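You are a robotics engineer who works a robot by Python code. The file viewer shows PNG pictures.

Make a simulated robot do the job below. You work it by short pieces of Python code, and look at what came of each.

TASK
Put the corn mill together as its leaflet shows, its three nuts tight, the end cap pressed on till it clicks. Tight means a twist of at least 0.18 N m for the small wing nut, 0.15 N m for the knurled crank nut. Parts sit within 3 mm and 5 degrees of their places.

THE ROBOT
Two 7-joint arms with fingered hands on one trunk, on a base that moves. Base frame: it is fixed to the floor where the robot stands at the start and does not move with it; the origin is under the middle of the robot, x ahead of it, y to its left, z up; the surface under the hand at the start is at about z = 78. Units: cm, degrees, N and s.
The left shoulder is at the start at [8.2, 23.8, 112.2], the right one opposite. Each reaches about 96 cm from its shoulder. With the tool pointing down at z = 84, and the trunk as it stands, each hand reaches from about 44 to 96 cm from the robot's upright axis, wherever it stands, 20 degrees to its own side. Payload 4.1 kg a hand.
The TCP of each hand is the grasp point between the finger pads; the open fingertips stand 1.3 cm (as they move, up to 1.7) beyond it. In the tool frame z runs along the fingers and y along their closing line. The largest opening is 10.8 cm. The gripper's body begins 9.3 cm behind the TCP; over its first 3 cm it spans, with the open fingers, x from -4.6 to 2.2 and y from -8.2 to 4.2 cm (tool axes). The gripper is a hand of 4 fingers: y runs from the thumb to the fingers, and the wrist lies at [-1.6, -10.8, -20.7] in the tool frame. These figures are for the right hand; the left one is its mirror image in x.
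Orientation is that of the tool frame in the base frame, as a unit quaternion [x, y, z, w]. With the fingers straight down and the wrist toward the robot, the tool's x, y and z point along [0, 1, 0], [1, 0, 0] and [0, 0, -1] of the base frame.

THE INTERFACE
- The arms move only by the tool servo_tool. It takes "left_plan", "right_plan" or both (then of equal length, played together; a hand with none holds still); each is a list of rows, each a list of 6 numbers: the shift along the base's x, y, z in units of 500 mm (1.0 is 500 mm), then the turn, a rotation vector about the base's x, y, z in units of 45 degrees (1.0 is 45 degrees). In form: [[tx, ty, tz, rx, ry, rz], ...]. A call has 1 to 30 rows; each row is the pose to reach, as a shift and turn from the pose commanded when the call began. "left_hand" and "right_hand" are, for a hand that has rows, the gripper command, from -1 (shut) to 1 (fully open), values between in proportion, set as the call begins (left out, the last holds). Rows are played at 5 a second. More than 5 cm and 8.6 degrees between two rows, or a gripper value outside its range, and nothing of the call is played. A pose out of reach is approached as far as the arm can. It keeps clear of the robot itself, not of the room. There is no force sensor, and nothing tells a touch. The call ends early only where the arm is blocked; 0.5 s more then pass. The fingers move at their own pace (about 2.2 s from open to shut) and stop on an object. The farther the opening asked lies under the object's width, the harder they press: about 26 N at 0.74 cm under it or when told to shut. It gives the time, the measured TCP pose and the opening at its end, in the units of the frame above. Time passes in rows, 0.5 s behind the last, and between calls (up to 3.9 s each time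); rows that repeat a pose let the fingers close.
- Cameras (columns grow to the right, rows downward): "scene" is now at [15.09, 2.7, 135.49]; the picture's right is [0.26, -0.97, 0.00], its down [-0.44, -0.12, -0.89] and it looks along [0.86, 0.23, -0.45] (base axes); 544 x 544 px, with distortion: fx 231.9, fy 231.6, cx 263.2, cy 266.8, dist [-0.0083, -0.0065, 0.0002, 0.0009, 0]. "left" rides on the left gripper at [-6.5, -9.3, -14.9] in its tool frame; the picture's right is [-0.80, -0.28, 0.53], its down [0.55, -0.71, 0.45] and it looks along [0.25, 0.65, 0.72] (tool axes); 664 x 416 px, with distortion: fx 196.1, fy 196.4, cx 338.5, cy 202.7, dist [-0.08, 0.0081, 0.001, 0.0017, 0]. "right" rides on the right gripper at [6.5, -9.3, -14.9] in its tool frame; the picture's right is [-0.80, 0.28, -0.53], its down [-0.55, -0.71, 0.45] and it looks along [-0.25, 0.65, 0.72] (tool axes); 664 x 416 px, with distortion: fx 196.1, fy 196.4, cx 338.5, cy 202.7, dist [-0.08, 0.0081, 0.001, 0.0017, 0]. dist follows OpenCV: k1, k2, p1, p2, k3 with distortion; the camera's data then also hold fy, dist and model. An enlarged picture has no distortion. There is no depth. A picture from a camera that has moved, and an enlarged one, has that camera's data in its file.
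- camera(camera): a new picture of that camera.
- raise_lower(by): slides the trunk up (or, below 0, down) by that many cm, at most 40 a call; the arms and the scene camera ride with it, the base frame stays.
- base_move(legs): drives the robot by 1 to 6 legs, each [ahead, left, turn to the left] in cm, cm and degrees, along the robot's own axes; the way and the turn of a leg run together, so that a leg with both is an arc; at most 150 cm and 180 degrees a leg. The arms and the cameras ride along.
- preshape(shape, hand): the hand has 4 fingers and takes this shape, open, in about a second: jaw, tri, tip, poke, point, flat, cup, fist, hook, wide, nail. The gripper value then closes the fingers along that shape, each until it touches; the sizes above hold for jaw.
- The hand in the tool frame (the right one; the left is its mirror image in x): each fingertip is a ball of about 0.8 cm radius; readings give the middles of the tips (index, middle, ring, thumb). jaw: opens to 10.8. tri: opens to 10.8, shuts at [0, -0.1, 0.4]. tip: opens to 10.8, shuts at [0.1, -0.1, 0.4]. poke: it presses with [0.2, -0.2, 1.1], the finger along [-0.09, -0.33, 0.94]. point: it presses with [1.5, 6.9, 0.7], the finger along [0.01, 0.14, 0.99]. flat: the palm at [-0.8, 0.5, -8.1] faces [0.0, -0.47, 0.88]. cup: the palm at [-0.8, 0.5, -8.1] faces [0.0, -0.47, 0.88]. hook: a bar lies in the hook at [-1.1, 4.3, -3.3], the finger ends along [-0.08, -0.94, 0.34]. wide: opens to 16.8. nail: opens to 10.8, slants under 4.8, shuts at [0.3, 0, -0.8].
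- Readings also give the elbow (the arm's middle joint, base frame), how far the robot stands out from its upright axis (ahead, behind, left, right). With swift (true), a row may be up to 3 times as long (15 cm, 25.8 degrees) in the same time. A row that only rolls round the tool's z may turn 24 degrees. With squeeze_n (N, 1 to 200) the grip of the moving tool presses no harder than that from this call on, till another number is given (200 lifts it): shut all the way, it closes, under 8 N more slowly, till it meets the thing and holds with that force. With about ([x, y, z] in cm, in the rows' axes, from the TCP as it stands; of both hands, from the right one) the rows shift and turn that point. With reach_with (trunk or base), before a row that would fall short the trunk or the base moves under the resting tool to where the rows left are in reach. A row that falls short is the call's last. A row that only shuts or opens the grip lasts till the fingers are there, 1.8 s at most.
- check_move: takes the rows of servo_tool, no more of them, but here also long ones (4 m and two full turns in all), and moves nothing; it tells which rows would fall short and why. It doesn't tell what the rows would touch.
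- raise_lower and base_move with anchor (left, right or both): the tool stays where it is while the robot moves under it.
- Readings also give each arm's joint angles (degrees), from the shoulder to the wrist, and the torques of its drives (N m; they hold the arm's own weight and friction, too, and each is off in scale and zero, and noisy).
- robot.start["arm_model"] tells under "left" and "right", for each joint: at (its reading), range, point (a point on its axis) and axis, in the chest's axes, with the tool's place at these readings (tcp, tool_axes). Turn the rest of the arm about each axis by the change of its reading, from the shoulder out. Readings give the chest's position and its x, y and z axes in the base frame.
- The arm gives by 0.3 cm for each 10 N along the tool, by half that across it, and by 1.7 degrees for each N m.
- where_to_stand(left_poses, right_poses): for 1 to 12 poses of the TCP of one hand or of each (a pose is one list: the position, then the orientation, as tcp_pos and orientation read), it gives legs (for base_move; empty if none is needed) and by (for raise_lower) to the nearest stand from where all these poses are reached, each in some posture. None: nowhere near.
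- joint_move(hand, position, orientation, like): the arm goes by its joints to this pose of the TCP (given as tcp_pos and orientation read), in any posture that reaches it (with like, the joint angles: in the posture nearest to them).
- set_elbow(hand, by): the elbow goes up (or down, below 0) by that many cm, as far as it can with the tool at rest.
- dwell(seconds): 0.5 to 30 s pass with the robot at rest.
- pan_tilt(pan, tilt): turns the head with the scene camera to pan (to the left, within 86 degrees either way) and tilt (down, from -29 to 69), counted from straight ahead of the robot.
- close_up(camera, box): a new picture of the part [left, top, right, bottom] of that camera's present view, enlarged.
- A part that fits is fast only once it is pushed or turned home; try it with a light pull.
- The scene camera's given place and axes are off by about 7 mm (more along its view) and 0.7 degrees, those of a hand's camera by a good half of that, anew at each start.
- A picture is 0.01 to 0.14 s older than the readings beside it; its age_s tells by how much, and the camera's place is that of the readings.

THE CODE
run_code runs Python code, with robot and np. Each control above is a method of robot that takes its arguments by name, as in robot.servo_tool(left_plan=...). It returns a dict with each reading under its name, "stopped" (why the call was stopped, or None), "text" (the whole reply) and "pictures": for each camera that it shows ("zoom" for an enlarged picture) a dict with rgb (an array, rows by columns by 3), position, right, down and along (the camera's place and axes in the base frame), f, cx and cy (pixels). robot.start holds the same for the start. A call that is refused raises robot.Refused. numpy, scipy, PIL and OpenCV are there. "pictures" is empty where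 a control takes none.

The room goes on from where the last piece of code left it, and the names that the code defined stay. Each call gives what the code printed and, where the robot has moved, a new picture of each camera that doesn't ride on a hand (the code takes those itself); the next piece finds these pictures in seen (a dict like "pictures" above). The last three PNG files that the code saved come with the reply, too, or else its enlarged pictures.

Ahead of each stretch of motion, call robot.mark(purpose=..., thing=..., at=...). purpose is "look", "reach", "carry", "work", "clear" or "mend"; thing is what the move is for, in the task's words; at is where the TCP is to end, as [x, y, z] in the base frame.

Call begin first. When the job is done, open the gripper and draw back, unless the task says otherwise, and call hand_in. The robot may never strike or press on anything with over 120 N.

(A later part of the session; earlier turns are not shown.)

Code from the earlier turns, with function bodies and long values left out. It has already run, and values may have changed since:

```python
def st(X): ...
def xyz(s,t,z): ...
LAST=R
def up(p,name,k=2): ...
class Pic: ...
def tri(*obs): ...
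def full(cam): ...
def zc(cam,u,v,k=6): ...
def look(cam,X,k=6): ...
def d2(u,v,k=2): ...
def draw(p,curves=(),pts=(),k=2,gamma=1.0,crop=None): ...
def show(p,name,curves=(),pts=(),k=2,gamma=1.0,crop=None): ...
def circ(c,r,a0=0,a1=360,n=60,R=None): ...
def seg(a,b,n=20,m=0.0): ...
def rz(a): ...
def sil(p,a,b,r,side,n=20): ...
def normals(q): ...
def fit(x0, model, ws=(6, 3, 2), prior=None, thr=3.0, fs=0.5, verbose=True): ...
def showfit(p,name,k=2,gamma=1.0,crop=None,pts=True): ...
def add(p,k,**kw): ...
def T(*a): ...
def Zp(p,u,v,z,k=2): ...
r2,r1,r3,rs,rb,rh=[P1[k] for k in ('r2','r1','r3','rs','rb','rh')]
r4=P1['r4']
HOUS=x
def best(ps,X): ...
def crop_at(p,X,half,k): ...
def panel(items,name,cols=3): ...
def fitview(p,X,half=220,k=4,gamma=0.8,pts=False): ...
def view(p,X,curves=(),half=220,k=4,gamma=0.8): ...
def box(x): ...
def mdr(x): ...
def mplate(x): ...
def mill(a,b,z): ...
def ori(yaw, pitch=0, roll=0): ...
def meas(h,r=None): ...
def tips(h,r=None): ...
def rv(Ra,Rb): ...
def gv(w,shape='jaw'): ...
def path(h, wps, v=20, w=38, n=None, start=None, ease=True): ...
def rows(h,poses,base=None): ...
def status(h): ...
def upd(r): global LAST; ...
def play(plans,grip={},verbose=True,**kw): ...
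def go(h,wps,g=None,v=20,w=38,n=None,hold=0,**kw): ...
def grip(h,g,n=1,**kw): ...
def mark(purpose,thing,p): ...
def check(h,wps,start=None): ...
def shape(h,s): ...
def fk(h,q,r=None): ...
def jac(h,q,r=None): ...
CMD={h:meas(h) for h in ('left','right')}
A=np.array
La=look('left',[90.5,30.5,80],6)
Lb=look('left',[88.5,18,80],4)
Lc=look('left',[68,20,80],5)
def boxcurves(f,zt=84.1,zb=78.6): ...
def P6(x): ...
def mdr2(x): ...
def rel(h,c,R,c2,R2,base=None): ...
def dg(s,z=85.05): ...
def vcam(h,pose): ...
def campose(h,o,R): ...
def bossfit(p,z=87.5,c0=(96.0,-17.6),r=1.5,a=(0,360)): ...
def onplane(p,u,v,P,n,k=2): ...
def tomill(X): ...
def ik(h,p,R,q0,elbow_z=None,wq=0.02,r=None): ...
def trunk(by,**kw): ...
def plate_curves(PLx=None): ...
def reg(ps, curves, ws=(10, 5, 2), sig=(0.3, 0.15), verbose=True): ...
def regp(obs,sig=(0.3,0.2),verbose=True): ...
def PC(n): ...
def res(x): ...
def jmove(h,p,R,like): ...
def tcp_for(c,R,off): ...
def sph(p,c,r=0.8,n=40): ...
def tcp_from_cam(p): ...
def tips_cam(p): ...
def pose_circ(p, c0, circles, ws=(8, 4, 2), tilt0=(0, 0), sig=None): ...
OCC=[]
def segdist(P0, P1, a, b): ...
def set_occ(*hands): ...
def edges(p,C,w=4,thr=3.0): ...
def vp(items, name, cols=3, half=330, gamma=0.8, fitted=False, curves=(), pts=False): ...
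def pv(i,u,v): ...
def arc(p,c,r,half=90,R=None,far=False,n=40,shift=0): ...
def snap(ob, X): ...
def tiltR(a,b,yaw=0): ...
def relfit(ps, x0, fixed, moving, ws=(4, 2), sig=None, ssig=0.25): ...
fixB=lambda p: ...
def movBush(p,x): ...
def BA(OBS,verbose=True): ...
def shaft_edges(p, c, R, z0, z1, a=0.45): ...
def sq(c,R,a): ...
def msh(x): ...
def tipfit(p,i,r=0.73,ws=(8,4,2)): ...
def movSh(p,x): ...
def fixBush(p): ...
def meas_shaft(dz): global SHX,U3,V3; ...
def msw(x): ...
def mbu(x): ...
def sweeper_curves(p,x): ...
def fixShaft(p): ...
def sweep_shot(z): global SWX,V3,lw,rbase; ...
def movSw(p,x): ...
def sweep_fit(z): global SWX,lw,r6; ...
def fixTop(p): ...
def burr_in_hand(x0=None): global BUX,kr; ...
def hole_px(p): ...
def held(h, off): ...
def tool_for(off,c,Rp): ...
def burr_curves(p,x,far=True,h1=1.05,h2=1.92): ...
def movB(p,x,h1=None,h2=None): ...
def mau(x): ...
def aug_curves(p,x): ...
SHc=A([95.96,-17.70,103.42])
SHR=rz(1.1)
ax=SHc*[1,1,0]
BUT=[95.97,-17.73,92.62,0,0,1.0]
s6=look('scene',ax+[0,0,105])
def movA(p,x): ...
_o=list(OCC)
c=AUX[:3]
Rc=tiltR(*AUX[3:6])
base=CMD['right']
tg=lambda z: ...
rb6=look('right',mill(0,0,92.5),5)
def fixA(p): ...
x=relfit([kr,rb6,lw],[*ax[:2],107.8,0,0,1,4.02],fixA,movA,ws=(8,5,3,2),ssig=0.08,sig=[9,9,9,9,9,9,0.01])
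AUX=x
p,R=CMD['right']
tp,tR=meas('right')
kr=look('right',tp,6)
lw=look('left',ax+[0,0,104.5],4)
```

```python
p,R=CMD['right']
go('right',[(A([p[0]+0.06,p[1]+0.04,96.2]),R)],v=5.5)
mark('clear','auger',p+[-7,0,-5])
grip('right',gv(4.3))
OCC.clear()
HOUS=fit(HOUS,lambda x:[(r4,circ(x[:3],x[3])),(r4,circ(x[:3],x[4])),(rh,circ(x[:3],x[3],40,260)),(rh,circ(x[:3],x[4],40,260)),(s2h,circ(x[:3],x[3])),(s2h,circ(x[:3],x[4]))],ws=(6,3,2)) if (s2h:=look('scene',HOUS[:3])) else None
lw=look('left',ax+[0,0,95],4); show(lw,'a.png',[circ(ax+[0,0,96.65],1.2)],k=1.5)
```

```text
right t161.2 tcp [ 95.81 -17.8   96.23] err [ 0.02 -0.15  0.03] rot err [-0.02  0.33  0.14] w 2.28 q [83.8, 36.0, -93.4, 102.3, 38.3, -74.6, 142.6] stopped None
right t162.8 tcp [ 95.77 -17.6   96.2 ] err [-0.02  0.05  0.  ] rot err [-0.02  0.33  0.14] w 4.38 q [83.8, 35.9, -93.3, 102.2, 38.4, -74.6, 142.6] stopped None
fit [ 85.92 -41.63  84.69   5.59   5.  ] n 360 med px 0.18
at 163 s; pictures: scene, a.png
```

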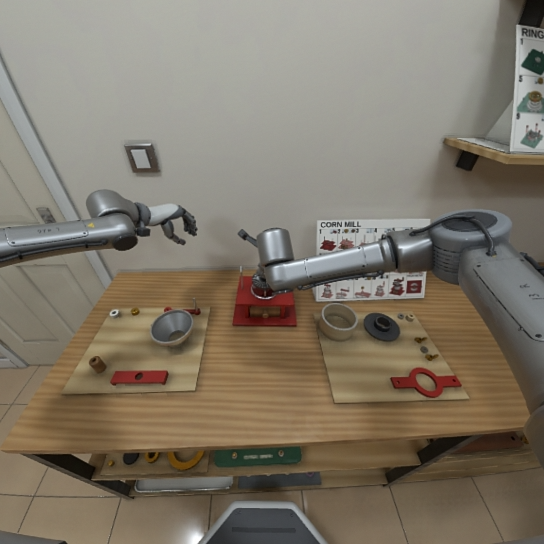

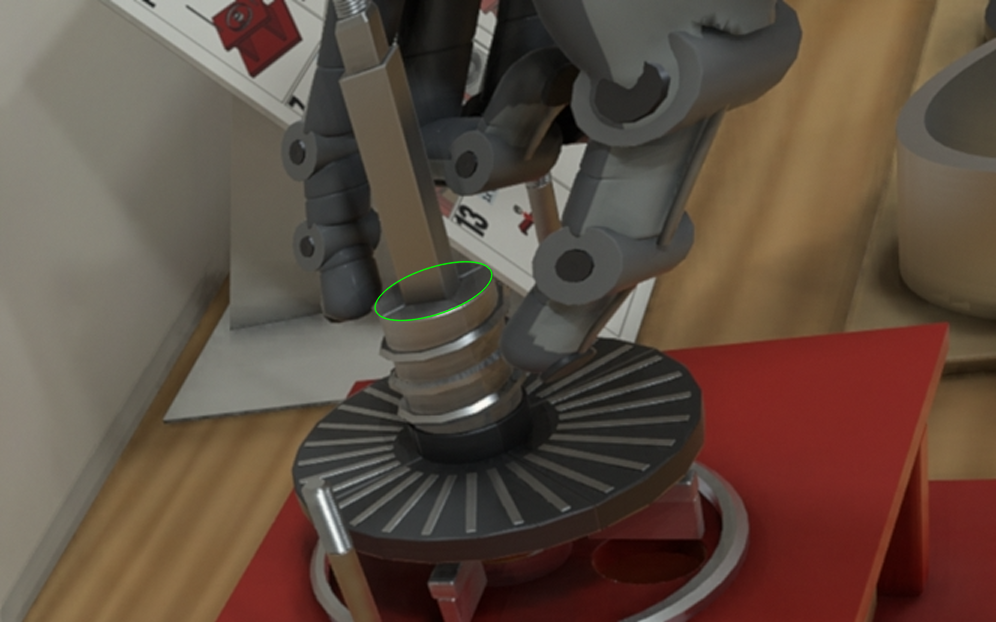

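```python
import os
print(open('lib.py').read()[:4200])
import inspect
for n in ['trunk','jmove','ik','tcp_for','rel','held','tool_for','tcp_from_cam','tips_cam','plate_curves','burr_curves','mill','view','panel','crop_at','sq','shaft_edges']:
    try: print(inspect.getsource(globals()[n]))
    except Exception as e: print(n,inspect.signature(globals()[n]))
ps=full('scene'); show(ps,'a.png',k=2)
```

```text
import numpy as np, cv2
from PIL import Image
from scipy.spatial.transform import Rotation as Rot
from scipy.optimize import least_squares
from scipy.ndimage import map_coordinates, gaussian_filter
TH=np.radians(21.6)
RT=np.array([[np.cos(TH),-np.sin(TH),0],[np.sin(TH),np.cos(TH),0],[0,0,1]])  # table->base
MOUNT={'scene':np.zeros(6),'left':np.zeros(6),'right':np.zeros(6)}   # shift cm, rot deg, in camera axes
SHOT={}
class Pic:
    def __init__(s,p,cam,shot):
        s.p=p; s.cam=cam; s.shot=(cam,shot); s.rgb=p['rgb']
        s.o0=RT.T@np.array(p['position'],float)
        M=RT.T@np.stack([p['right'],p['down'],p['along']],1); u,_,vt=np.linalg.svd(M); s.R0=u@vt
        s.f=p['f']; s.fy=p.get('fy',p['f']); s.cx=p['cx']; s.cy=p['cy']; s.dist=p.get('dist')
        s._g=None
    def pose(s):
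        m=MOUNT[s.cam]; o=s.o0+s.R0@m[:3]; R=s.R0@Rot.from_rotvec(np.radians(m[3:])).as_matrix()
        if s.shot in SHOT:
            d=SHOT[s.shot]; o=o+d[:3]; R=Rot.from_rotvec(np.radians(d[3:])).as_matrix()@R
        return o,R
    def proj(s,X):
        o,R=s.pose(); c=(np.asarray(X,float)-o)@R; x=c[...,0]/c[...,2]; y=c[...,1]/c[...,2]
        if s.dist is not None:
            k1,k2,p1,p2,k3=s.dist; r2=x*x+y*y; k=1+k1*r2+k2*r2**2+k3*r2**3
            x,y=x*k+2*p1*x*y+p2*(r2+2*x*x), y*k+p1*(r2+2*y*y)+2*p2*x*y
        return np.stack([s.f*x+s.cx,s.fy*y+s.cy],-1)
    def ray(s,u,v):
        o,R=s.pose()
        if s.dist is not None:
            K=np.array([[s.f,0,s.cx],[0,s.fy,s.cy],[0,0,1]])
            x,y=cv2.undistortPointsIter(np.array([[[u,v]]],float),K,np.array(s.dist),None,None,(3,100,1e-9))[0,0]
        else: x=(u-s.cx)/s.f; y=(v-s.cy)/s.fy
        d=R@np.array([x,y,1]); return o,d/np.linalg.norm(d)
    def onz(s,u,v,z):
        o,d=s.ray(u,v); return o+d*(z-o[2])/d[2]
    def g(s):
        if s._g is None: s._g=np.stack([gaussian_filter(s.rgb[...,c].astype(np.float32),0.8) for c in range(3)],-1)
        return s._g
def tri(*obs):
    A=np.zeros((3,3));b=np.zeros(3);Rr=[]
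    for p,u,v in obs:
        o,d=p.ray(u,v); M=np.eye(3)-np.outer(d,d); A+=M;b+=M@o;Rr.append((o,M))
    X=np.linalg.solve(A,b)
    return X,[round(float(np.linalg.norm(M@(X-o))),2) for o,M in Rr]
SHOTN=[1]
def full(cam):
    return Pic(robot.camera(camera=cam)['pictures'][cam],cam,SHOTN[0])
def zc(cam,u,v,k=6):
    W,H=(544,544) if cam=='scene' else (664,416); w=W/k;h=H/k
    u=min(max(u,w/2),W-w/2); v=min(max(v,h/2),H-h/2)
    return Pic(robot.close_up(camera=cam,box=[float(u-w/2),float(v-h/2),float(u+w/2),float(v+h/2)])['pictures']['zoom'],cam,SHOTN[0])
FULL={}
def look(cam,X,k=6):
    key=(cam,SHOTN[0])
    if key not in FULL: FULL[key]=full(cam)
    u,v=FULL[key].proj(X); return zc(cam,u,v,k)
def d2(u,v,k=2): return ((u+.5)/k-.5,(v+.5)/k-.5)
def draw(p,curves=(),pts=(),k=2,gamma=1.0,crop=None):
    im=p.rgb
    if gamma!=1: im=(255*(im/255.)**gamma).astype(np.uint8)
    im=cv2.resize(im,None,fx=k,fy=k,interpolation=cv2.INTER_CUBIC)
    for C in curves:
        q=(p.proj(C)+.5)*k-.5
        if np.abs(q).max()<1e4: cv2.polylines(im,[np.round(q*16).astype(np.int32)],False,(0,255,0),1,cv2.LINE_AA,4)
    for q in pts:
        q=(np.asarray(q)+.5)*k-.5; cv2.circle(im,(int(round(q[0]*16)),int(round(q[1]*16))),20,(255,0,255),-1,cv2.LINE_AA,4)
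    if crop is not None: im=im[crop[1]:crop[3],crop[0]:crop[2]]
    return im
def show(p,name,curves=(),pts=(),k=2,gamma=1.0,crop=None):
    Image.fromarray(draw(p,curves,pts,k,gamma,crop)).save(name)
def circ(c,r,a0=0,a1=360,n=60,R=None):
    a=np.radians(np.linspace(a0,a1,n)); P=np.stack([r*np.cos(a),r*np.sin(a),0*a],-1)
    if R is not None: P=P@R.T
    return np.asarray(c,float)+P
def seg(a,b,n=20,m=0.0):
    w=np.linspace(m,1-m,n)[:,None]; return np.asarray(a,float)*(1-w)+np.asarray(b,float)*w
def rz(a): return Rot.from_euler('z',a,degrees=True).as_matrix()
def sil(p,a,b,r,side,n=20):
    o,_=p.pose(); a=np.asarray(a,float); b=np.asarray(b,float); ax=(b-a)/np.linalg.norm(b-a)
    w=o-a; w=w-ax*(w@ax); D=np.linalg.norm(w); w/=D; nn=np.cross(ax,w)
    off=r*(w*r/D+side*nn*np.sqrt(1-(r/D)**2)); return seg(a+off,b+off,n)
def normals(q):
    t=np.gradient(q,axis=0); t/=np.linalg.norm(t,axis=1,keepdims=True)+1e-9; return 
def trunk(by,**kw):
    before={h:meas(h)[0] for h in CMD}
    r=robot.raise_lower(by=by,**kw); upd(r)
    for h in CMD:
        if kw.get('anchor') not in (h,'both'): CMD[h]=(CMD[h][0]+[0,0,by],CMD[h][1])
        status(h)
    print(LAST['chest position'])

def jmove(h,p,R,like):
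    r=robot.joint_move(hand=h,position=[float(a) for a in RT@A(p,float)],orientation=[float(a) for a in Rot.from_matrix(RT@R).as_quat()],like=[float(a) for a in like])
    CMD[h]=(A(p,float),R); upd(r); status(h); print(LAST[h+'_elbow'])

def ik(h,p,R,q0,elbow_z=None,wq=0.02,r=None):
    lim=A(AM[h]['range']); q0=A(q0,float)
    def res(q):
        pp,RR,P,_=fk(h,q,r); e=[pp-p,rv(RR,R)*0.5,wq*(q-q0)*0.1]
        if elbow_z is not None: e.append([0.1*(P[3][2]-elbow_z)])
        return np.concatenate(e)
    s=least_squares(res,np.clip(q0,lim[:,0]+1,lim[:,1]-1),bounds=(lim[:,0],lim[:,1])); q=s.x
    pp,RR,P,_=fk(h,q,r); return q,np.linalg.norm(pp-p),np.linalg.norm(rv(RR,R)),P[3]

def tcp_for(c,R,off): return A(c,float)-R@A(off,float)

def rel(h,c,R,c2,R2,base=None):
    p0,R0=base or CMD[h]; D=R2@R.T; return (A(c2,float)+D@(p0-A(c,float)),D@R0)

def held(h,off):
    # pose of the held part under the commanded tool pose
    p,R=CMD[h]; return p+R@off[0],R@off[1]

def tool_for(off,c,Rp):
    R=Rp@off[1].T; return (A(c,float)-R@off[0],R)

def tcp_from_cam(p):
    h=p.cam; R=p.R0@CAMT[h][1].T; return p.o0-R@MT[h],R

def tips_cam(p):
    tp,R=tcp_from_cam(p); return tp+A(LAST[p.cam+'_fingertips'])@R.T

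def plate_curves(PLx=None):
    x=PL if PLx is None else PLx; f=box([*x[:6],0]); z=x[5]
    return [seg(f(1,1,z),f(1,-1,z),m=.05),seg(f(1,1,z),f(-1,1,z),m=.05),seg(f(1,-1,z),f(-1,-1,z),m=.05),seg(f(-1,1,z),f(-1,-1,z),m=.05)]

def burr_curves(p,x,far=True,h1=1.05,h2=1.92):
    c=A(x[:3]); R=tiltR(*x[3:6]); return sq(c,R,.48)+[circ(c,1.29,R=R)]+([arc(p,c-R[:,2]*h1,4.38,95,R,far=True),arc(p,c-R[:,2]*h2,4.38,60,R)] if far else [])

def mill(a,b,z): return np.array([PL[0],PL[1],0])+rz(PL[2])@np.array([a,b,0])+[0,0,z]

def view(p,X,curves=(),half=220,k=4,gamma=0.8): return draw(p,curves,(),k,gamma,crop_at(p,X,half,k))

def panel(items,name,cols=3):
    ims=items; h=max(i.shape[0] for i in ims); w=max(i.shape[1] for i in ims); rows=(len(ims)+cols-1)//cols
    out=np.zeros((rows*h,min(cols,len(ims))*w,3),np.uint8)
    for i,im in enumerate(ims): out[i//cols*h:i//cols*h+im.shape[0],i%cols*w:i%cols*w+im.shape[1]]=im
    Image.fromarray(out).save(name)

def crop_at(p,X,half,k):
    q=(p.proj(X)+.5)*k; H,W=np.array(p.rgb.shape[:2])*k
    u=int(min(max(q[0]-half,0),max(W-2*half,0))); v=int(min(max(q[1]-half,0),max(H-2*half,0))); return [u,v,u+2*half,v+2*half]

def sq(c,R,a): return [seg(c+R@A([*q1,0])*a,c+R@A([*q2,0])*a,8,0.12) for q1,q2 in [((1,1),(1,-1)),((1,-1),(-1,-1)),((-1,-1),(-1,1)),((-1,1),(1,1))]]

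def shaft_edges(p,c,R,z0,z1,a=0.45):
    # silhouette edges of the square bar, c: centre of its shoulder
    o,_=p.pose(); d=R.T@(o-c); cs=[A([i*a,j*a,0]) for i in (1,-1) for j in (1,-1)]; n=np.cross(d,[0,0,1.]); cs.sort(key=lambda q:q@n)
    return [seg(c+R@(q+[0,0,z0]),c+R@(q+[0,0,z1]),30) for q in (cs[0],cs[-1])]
at 163 s; pictures: a.png
```

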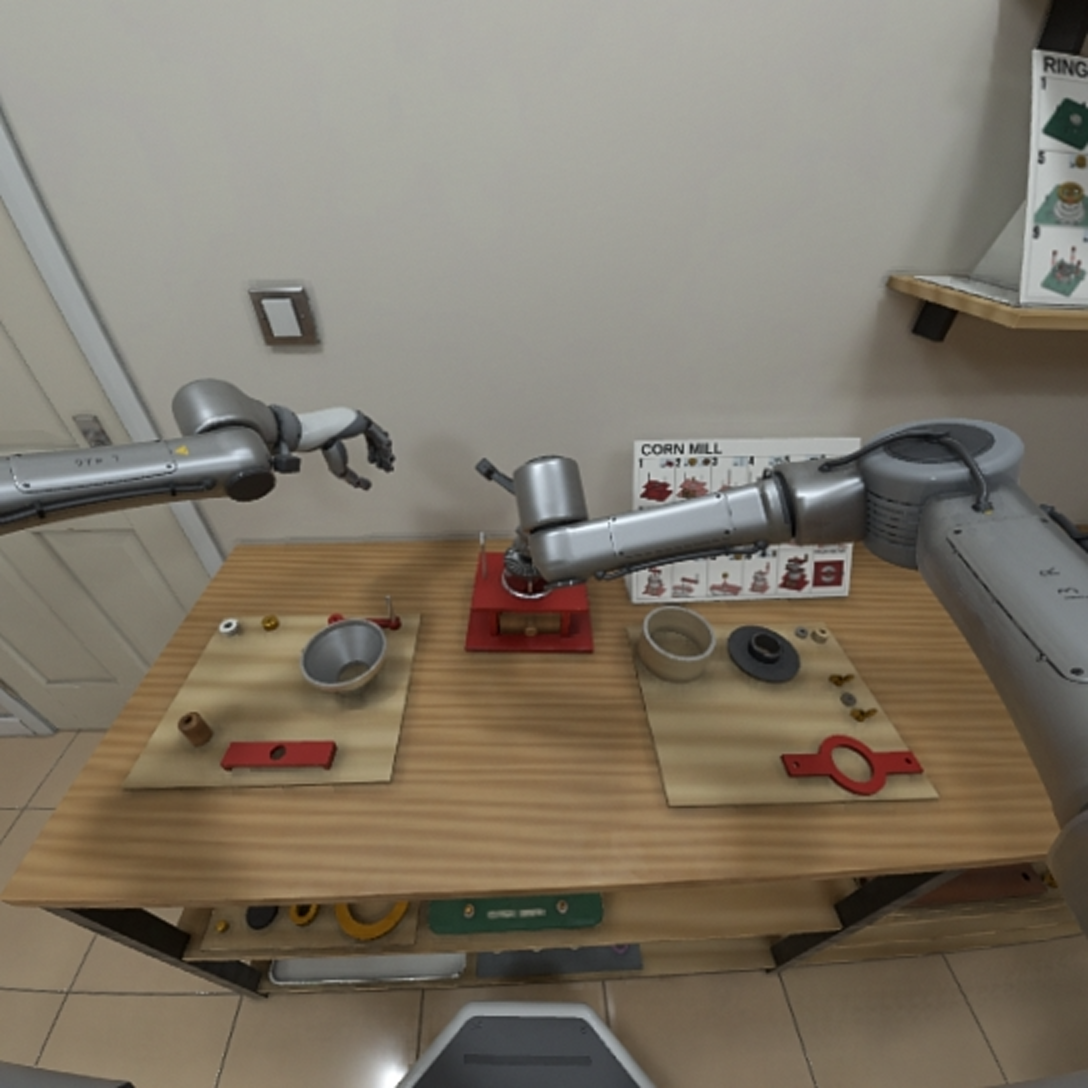

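```python
for n,p in [('a',La),('b',Lb),('c',Lc)]:
    print(p.rgb.shape); show(p,n+'.png',k=2)
status('right'); status('left'); print(CMD['right'][0], LAST['right_fingertips'])
```

```text
(415, 664, 3)
(415, 664, 3)
(415, 664, 3)
right t162.8 tcp [ 95.77 -17.6   96.2 ] err [-0.02  0.05  0.  ] rot err [-0.02  0.33  0.14] w 4.38 q [83.8, 35.9, -93.3, 102.2, 38.4, -74.6, 142.6] stopped None
left t162.8 tcp [100.3    7.1  104.99] err [-0.12 -0.12  0.12] rot err [ 0.09  0.05 -0.07] w 2.72 q [73.2, 70.2, -78.7, 100.3, 66.5, -20.3, 28.8] stopped None
[ 95.79 -17.65  96.2 ] [[0.1, 2.89, 0.41], [-0.86, -0.39, -5.06], [-2.7, -0.75, -6.06], [-0.18, -2.98, 0.37]]
at 163 s; pictures: a.png, b.png, c.png
```

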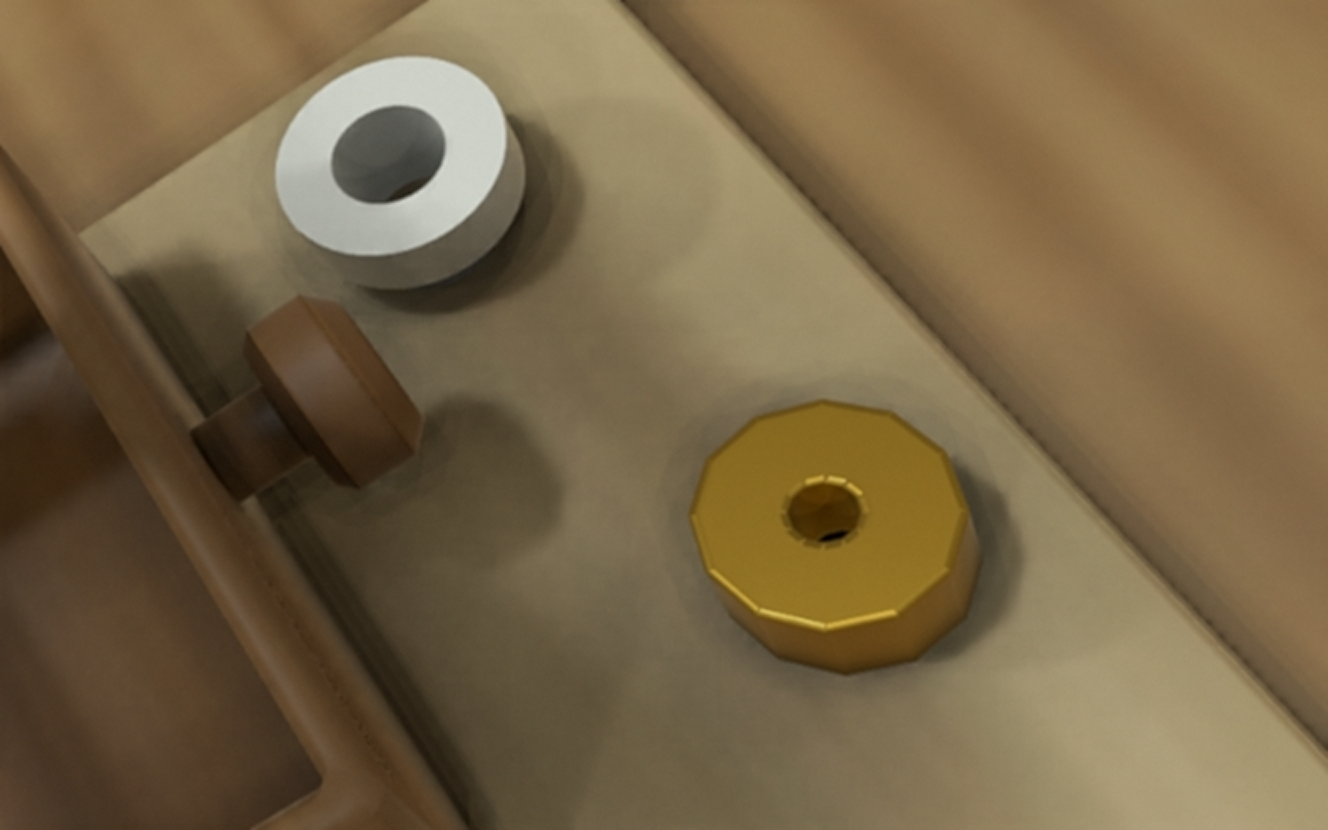

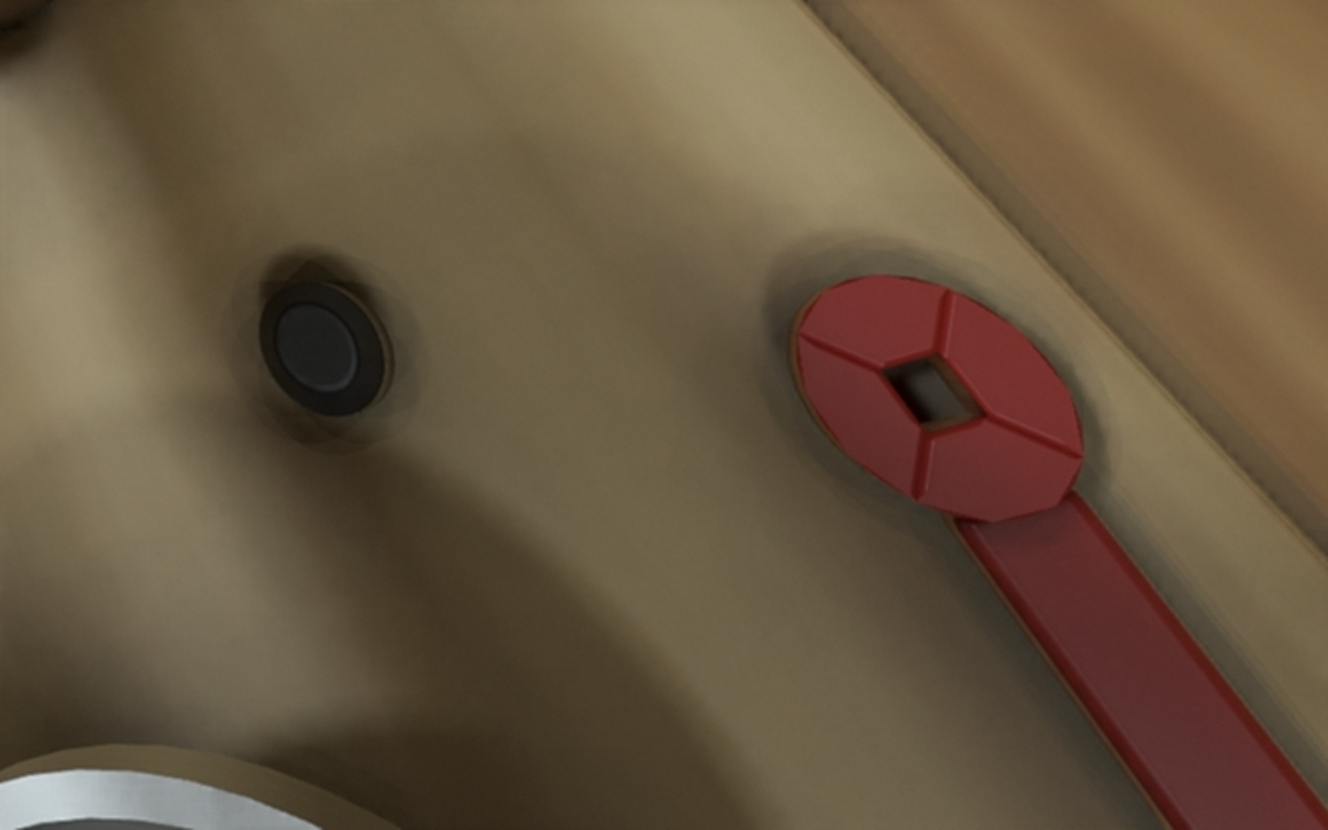

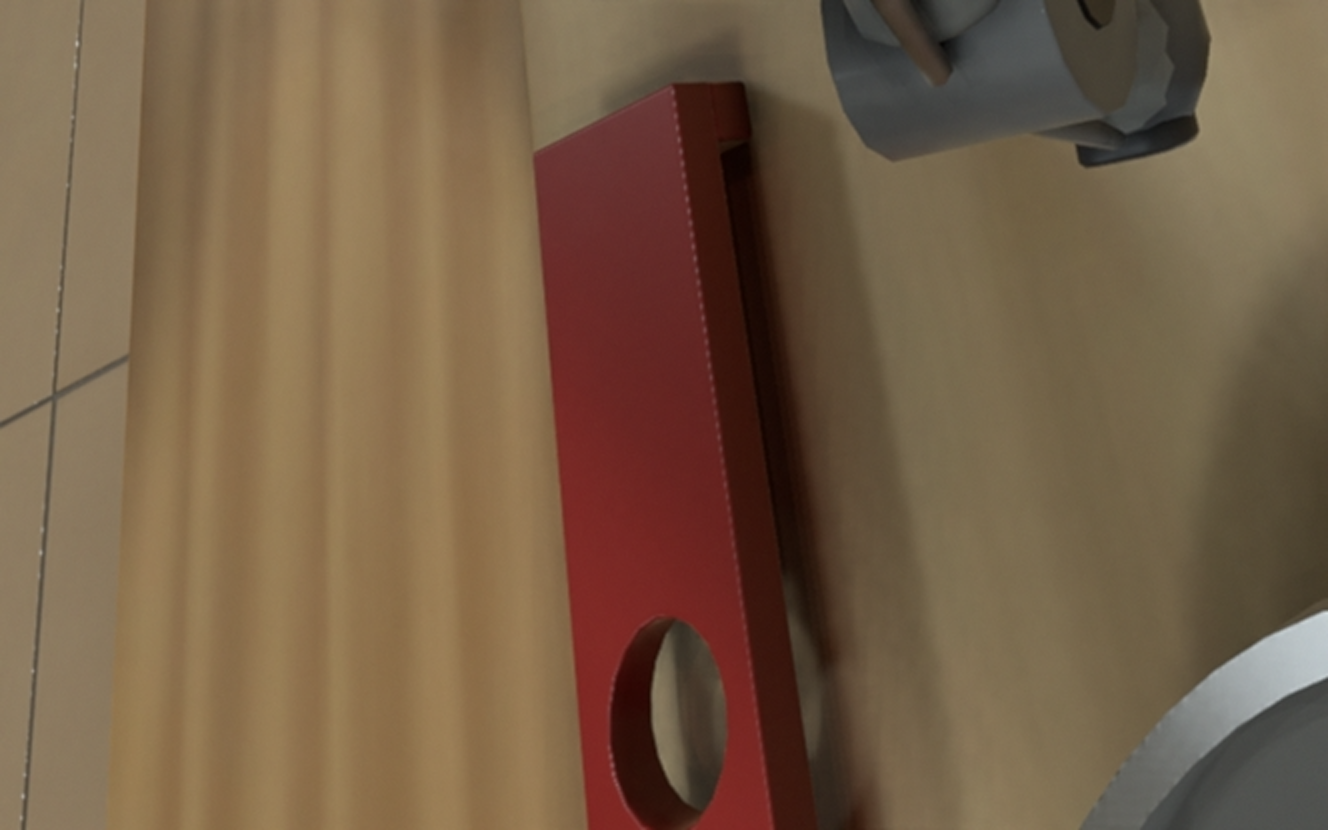

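```python
L=A([96.3+(93-80)*0.53,-58,93])
def facing(p):
    o,R=p.pose(); d=R[:,2]; return o,d
for k,v in list(globals().items()):
    vs=[]
    if isinstance(v,Pic): vs=[(k,v)]
    elif isinstance(v,dict): vs=[(k+'.'+str(a),b) for a,b in v.items() if isinstance(b,Pic)]
    elif isinstance(v,list): vs=[(k+'.%d'%a,b) for a,b in enumerate(v) if isinstance(b,Pic)]
    for n,p in vs:
        if n.startswith('FULL'): continue
        o,d=facing(p)
        # hit with leaflet plane
        nrm=A([1,0,-0.53]); t=((L-o)@nrm)/(d@nrm); X=o+d*t
        if t>0 and -80<X[1]<-36 and 79<X[2]<106: print(n,p.shot,'f',round(p.f),o,X,'px/cm %.1f'%(p.f/t))
```

```text
K.w ('right', 25) f 572 [ 79.85 -61.72 116.84] [102.58 -69.09  91.86] px/cm 16.6
K.barR ('right', 25) f 540 [ 79.85 -61.72 116.84] [102.58 -69.09  91.86] px/cm 15.6
K.topb2 ('right', 25) f 558 [ 79.85 -61.72 116.84] [102.58 -69.09  91.86] px/cm 16.1
p6 ('right', 26) f 1154 [ 80.24 -61.93 109.61] [100.16 -69.03  87.29] px/cm 37.5
sh_r ('right', 25) f 936 [ 79.85 -61.72 116.84] [102.58 -69.09  91.86] px/cm 27.1
sh_r2 ('right', 25) f 893 [ 79.85 -61.72 116.84] [102.58 -69.09  91.86] px/cm 25.8
at 163 s; pictures: none, as the robot has not moved
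```

```python
p,R=CMD['right']
print(HOUS)
Rh=ori(10,10,0); u=rz(10)@A([1,0,0.])
Hc=A([85.92,-41.63,84.69]); pinch=Hc-5.3*u+[0,0,-1.1]
hov=tcp_for(pinch+[0,0,4.2],Rh,[-0.06,0.1,0.4])
wps=[(p+[-0.6,0,2],R),(p+[-7,0,4],R),(A([83.5,-32,97.5]),ori(-10,5,10)),(hov,Rh)]
r=check('right',wps)
if 'every row' in r['text']:
    ps_=path('right',wps,v=20)
    mark('clear','auger',wps[1][0])
    k=next(i for i,(q,_) in enumerate(ps_) if q[0]<89.5)
    print(len(ps_),k)
    mark('reach','housing',hov)
    play({'right':ps_})
    shape('right','tri')
    pr=look('right',Hc,2); psn=look('scene',Hc,6)
    cs=[circ(Hc,5.59),circ(Hc,5.0)]
    show(pr,'a.png',cs,tips('right') is None and () or pr.proj(tips('right')),k=2); show(psn,'b.png',cs,k=2)
```

```text
[ 85.92 -41.63  84.69   5.59   5.  ]
4 rows: every row is in reach
right fingertips at the last pose, as now bent (base frame): [[93.0, -8.4, 88.3], [89.9, -11.4, 93.1], [90.4, -13.2, 93.9], [88.2, -11.6, 87.3]]
12 2
right t166.2 tcp [ 80.62 -42.59  88.27] err [ 0.1  -0.07  0.1 ] rot err [-0.18  0.15 -0.15] w 4.42 q [71.4, 74.3, -110.5, 126.8, 0.9, -48.9, 107.4] stopped None
right tri 10.35 [[0.89, 6.13, 0.37], [-0.91, 5.52, 0.42], [-2.67, -0.79, -5.95], [-0.68, -6.1, 0.23]]
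at 167 s; pictures: scene, a.png, b.png
```

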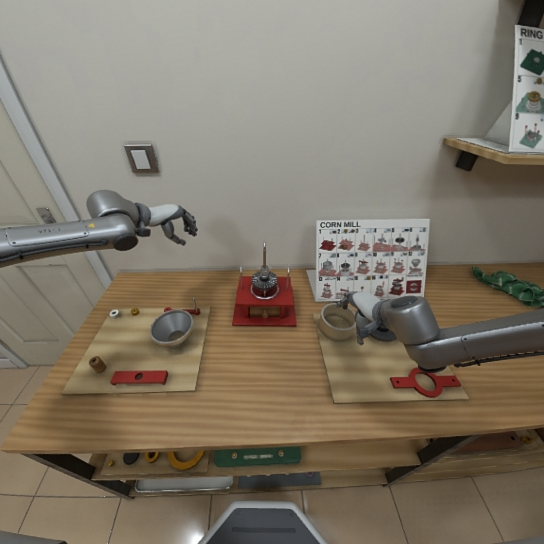

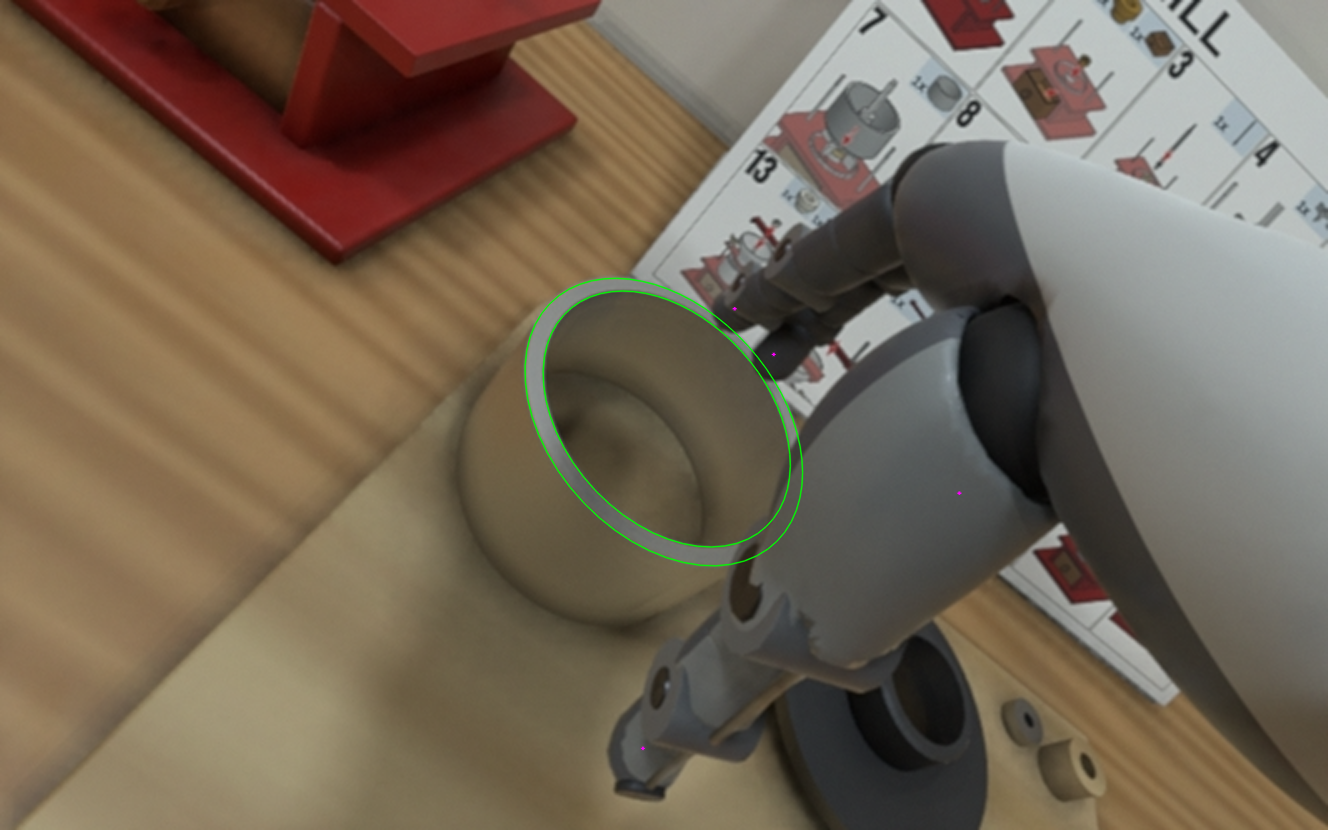

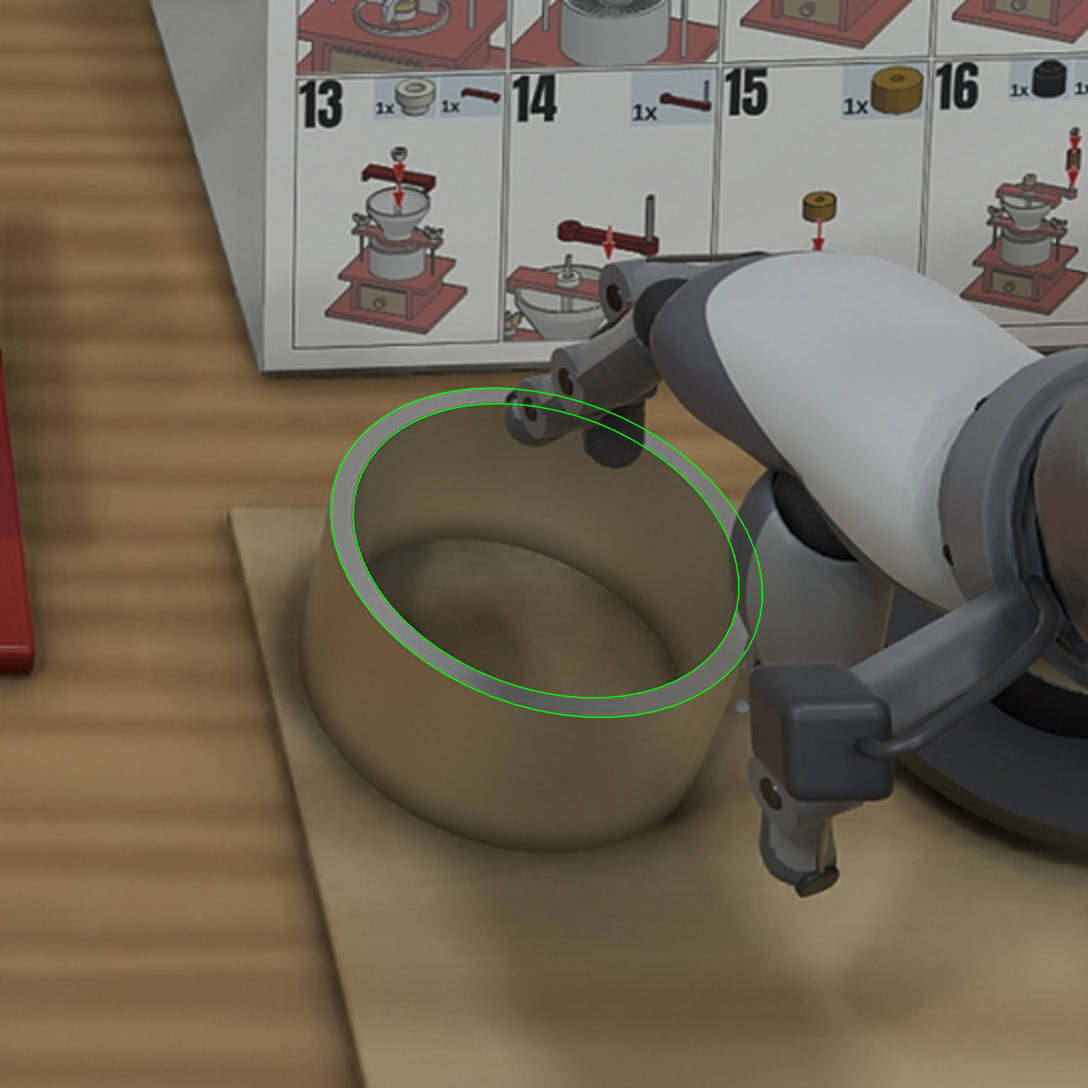

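```python
lf=[look('scene',A([103,-47,92]),6),look('scene',A([103,-68,92]),6)]
mill_s=look('scene',ax+[0,0,93],6)
pinch=Hc-5.3*u+[0,0,-1.25]
pg=tcp_for(pinch,Rh,[-0.06,0.1,0.4])
mark('reach','housing',pg)
go('right',[(pg,Rh)],g=gv(2.2),n=5,squeeze_n=200)
grip('right',-1)
print(LAST['right_fingertips'])
pr=look('right',Hc+[-3,0,0],3); psn=look('scene',Hc,6)
vp([(pr,Hc+[-3,0,0],2),(psn,Hc,1.5)],'a.png',cols=2,half=400,curves=cs)
panel([draw(p,k=1.7) for p in lf],'b.png',2)
show(mill_s,'c.png',k=2)
```

```text
right t168.6 tcp [ 80.36 -42.52  83.91] err [-0.16  0.    0.09] rot err [-0.02  0.13 -0.13] w 2.97 q [65.9, 70.7, -109.9, 121.9, -4.8, -48.4, 110.5] stopped None
right t170.4 tcp [ 80.56 -42.53  83.77] err [ 0.04 -0.01 -0.05] rot err [-0.25  0.25 -0.25] w 0.01 q [65.8, 70.7, -109.9, 121.8, -4.8, -48.4, 110.6] stopped None
[[0.86, 0.7, 0.5], [-0.75, 0.48, 0.32], [-2.76, -0.84, -6.53], [0.07, -0.94, 0.18]]
at 170 s; pictures: scene, a.png, b.png, c.png
```

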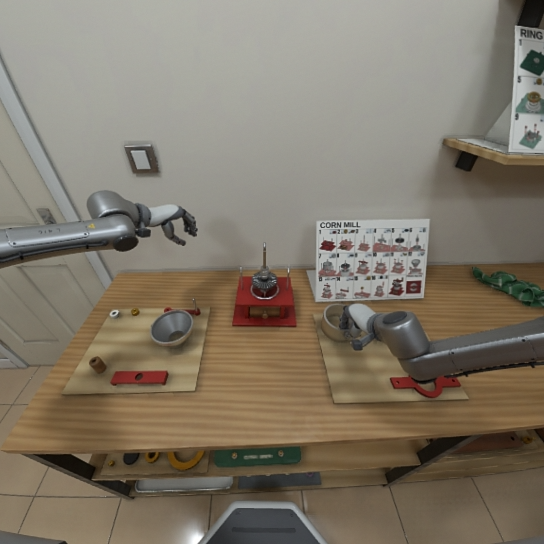

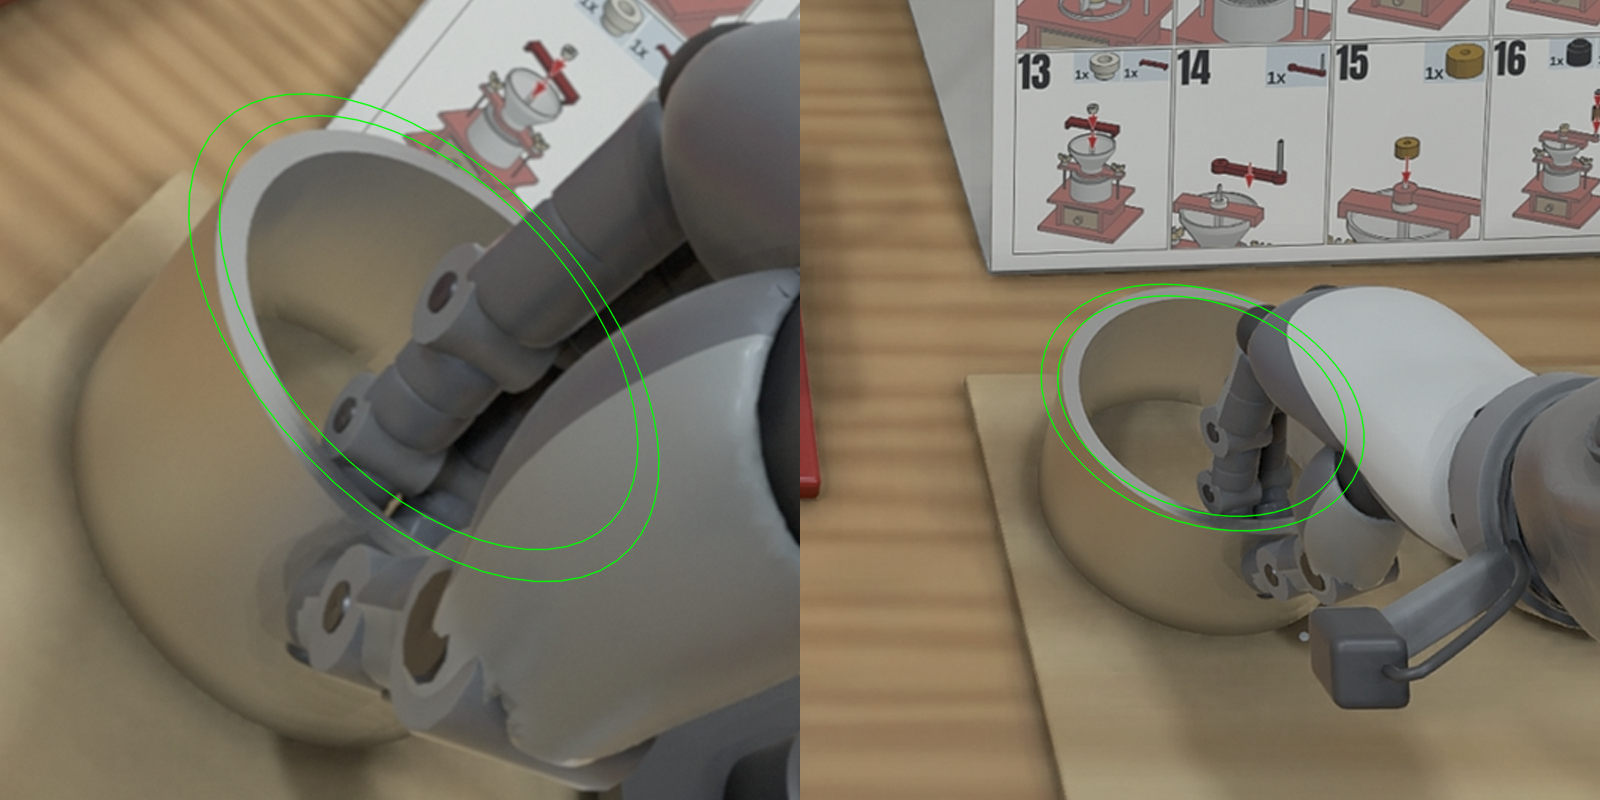

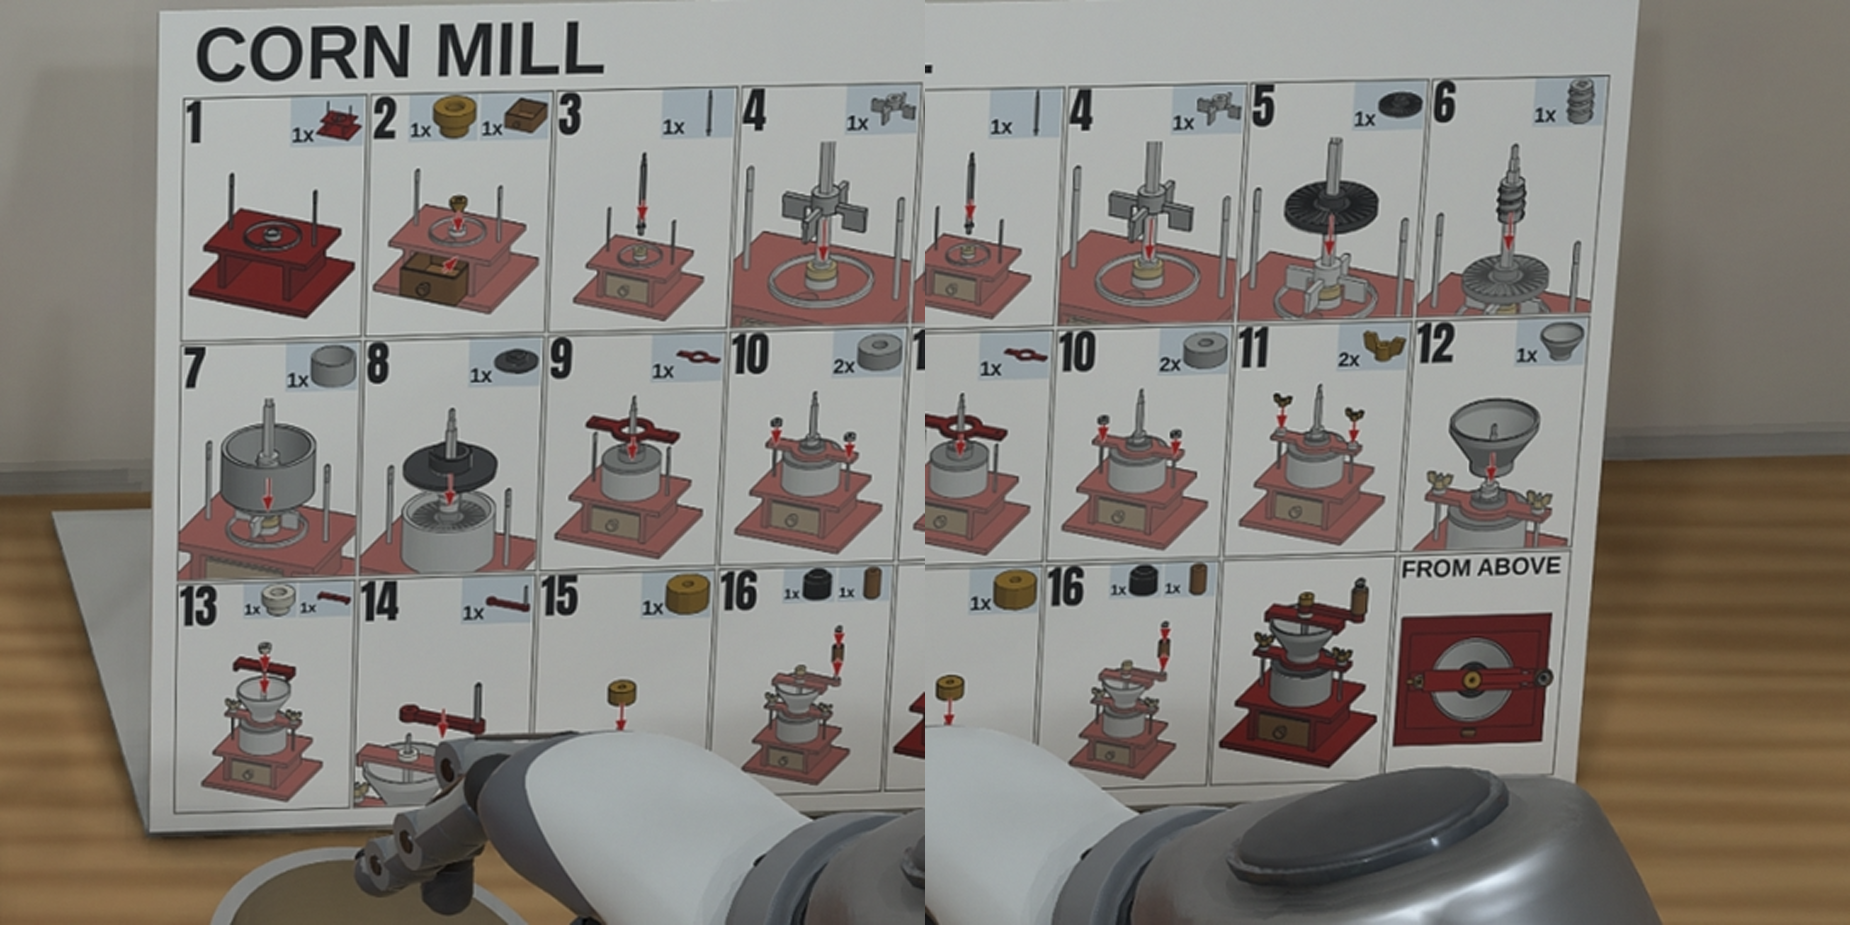

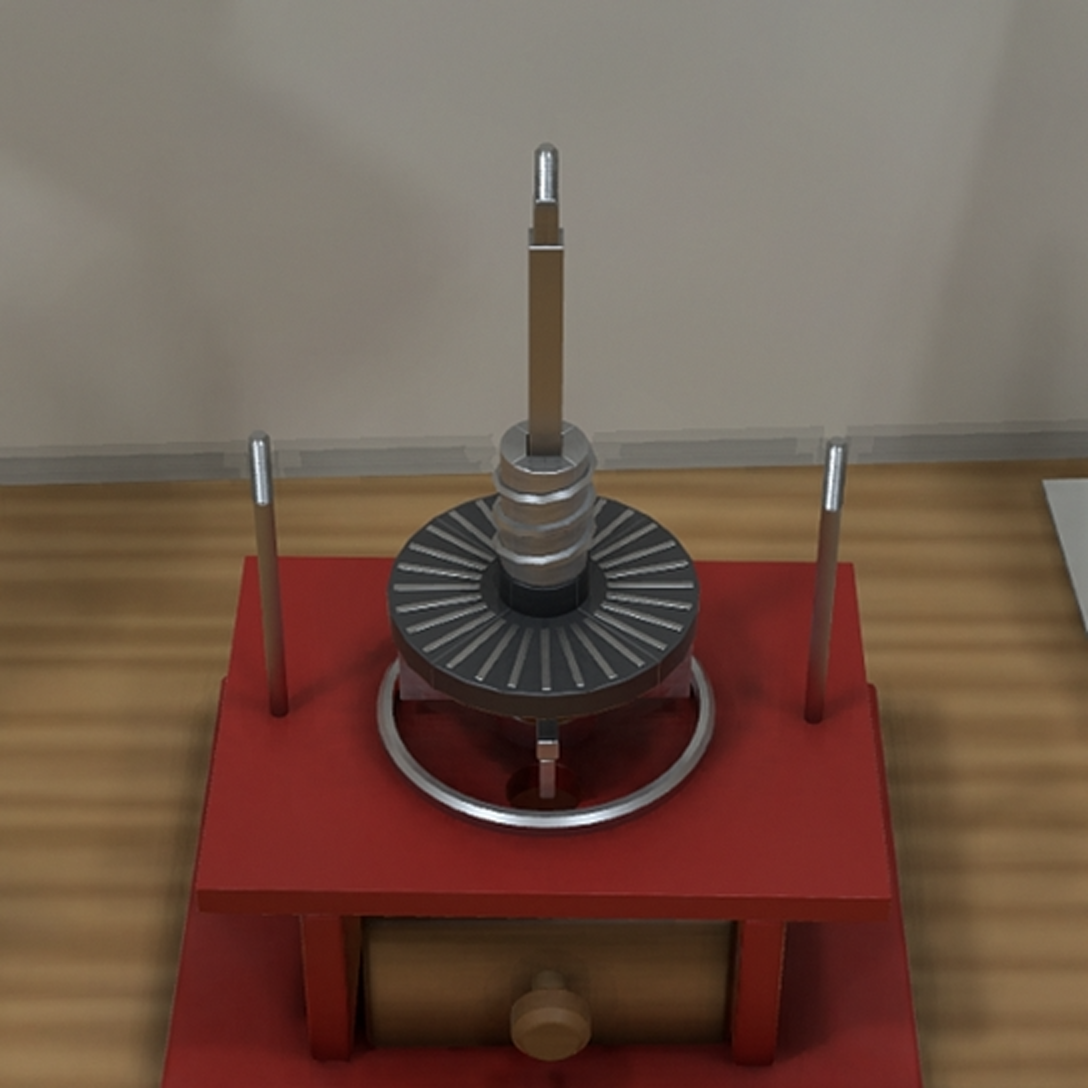

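```python
def hous_curves(p,x,H=5.95):
    c=A(x[:3]); R=tiltR(x[3],x[4]); o,_=p.pose()
    return [circ(c,5.59,R=R),circ(c,5.0,R=R),arc(p,c-R[:,2]*H,5.59,65,R)]+[sil(p,c-R[:,2]*0.5,c-R[:,2]*(H-.5),5.59,s) for s in (1,-1)]
set_occ('right')
xh0=fit([85.8,-42.2,84.9,3,-3],lambda x:[(p,c) for p in (pr,psn) for c in hous_curves(p,x)],ws=(14,8,4,2))
p,R=CMD['right']; print('off',R.T@(xh0[:3]-p))
mark('carry','housing',p+[0,0,5])
go('right',[(p+[0,0,5],R)],v=10)
print(LAST['right_fingertips'])
pr=look('right',Hc+[-2,0,4],2.5); psn=look('scene',Hc+[0,0,3],6); pl=look('left',Hc+[0,0,3],6)
set_occ('right')
xh1=fit(xh0+[0,0,5,0,0],lambda x:[(p,c) for p in (pr,psn,pl) for c in hous_curves(p,x)],ws=(14,8,4,2))
vp([(pr,Hc+[-2,0,4],1.6),(psn,Hc+[0,0,3],1.5),(pl,Hc+[0,0,3],2)],'a.png',cols=3,half=320,fitted=True)
```

```text
fit [ 86.   -42.44  84.38  -0.6   -0.74] n 219 med px 0.44
off [-0.88  5.42  0.38]
right t171.7 tcp [ 80.39 -42.6   88.8 ] err [-0.13 -0.08 -0.02] rot err [-0.09  0.22 -0.14] w 0.16 q [71.3, 74.5, -110.2, 127.3, 1.2, -49.1, 107.1] stopped None
[[0.47, 0.83, 0.48], [-0.98, 0.59, 0.38], [-2.77, -0.41, -7.12], [0.11, -0.75, 0.25]]
fit [ 85.95 -42.42  89.52  -0.13  -0.12] n 116 med px 0.66
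at 172 s; pictures: scene, a.png
```

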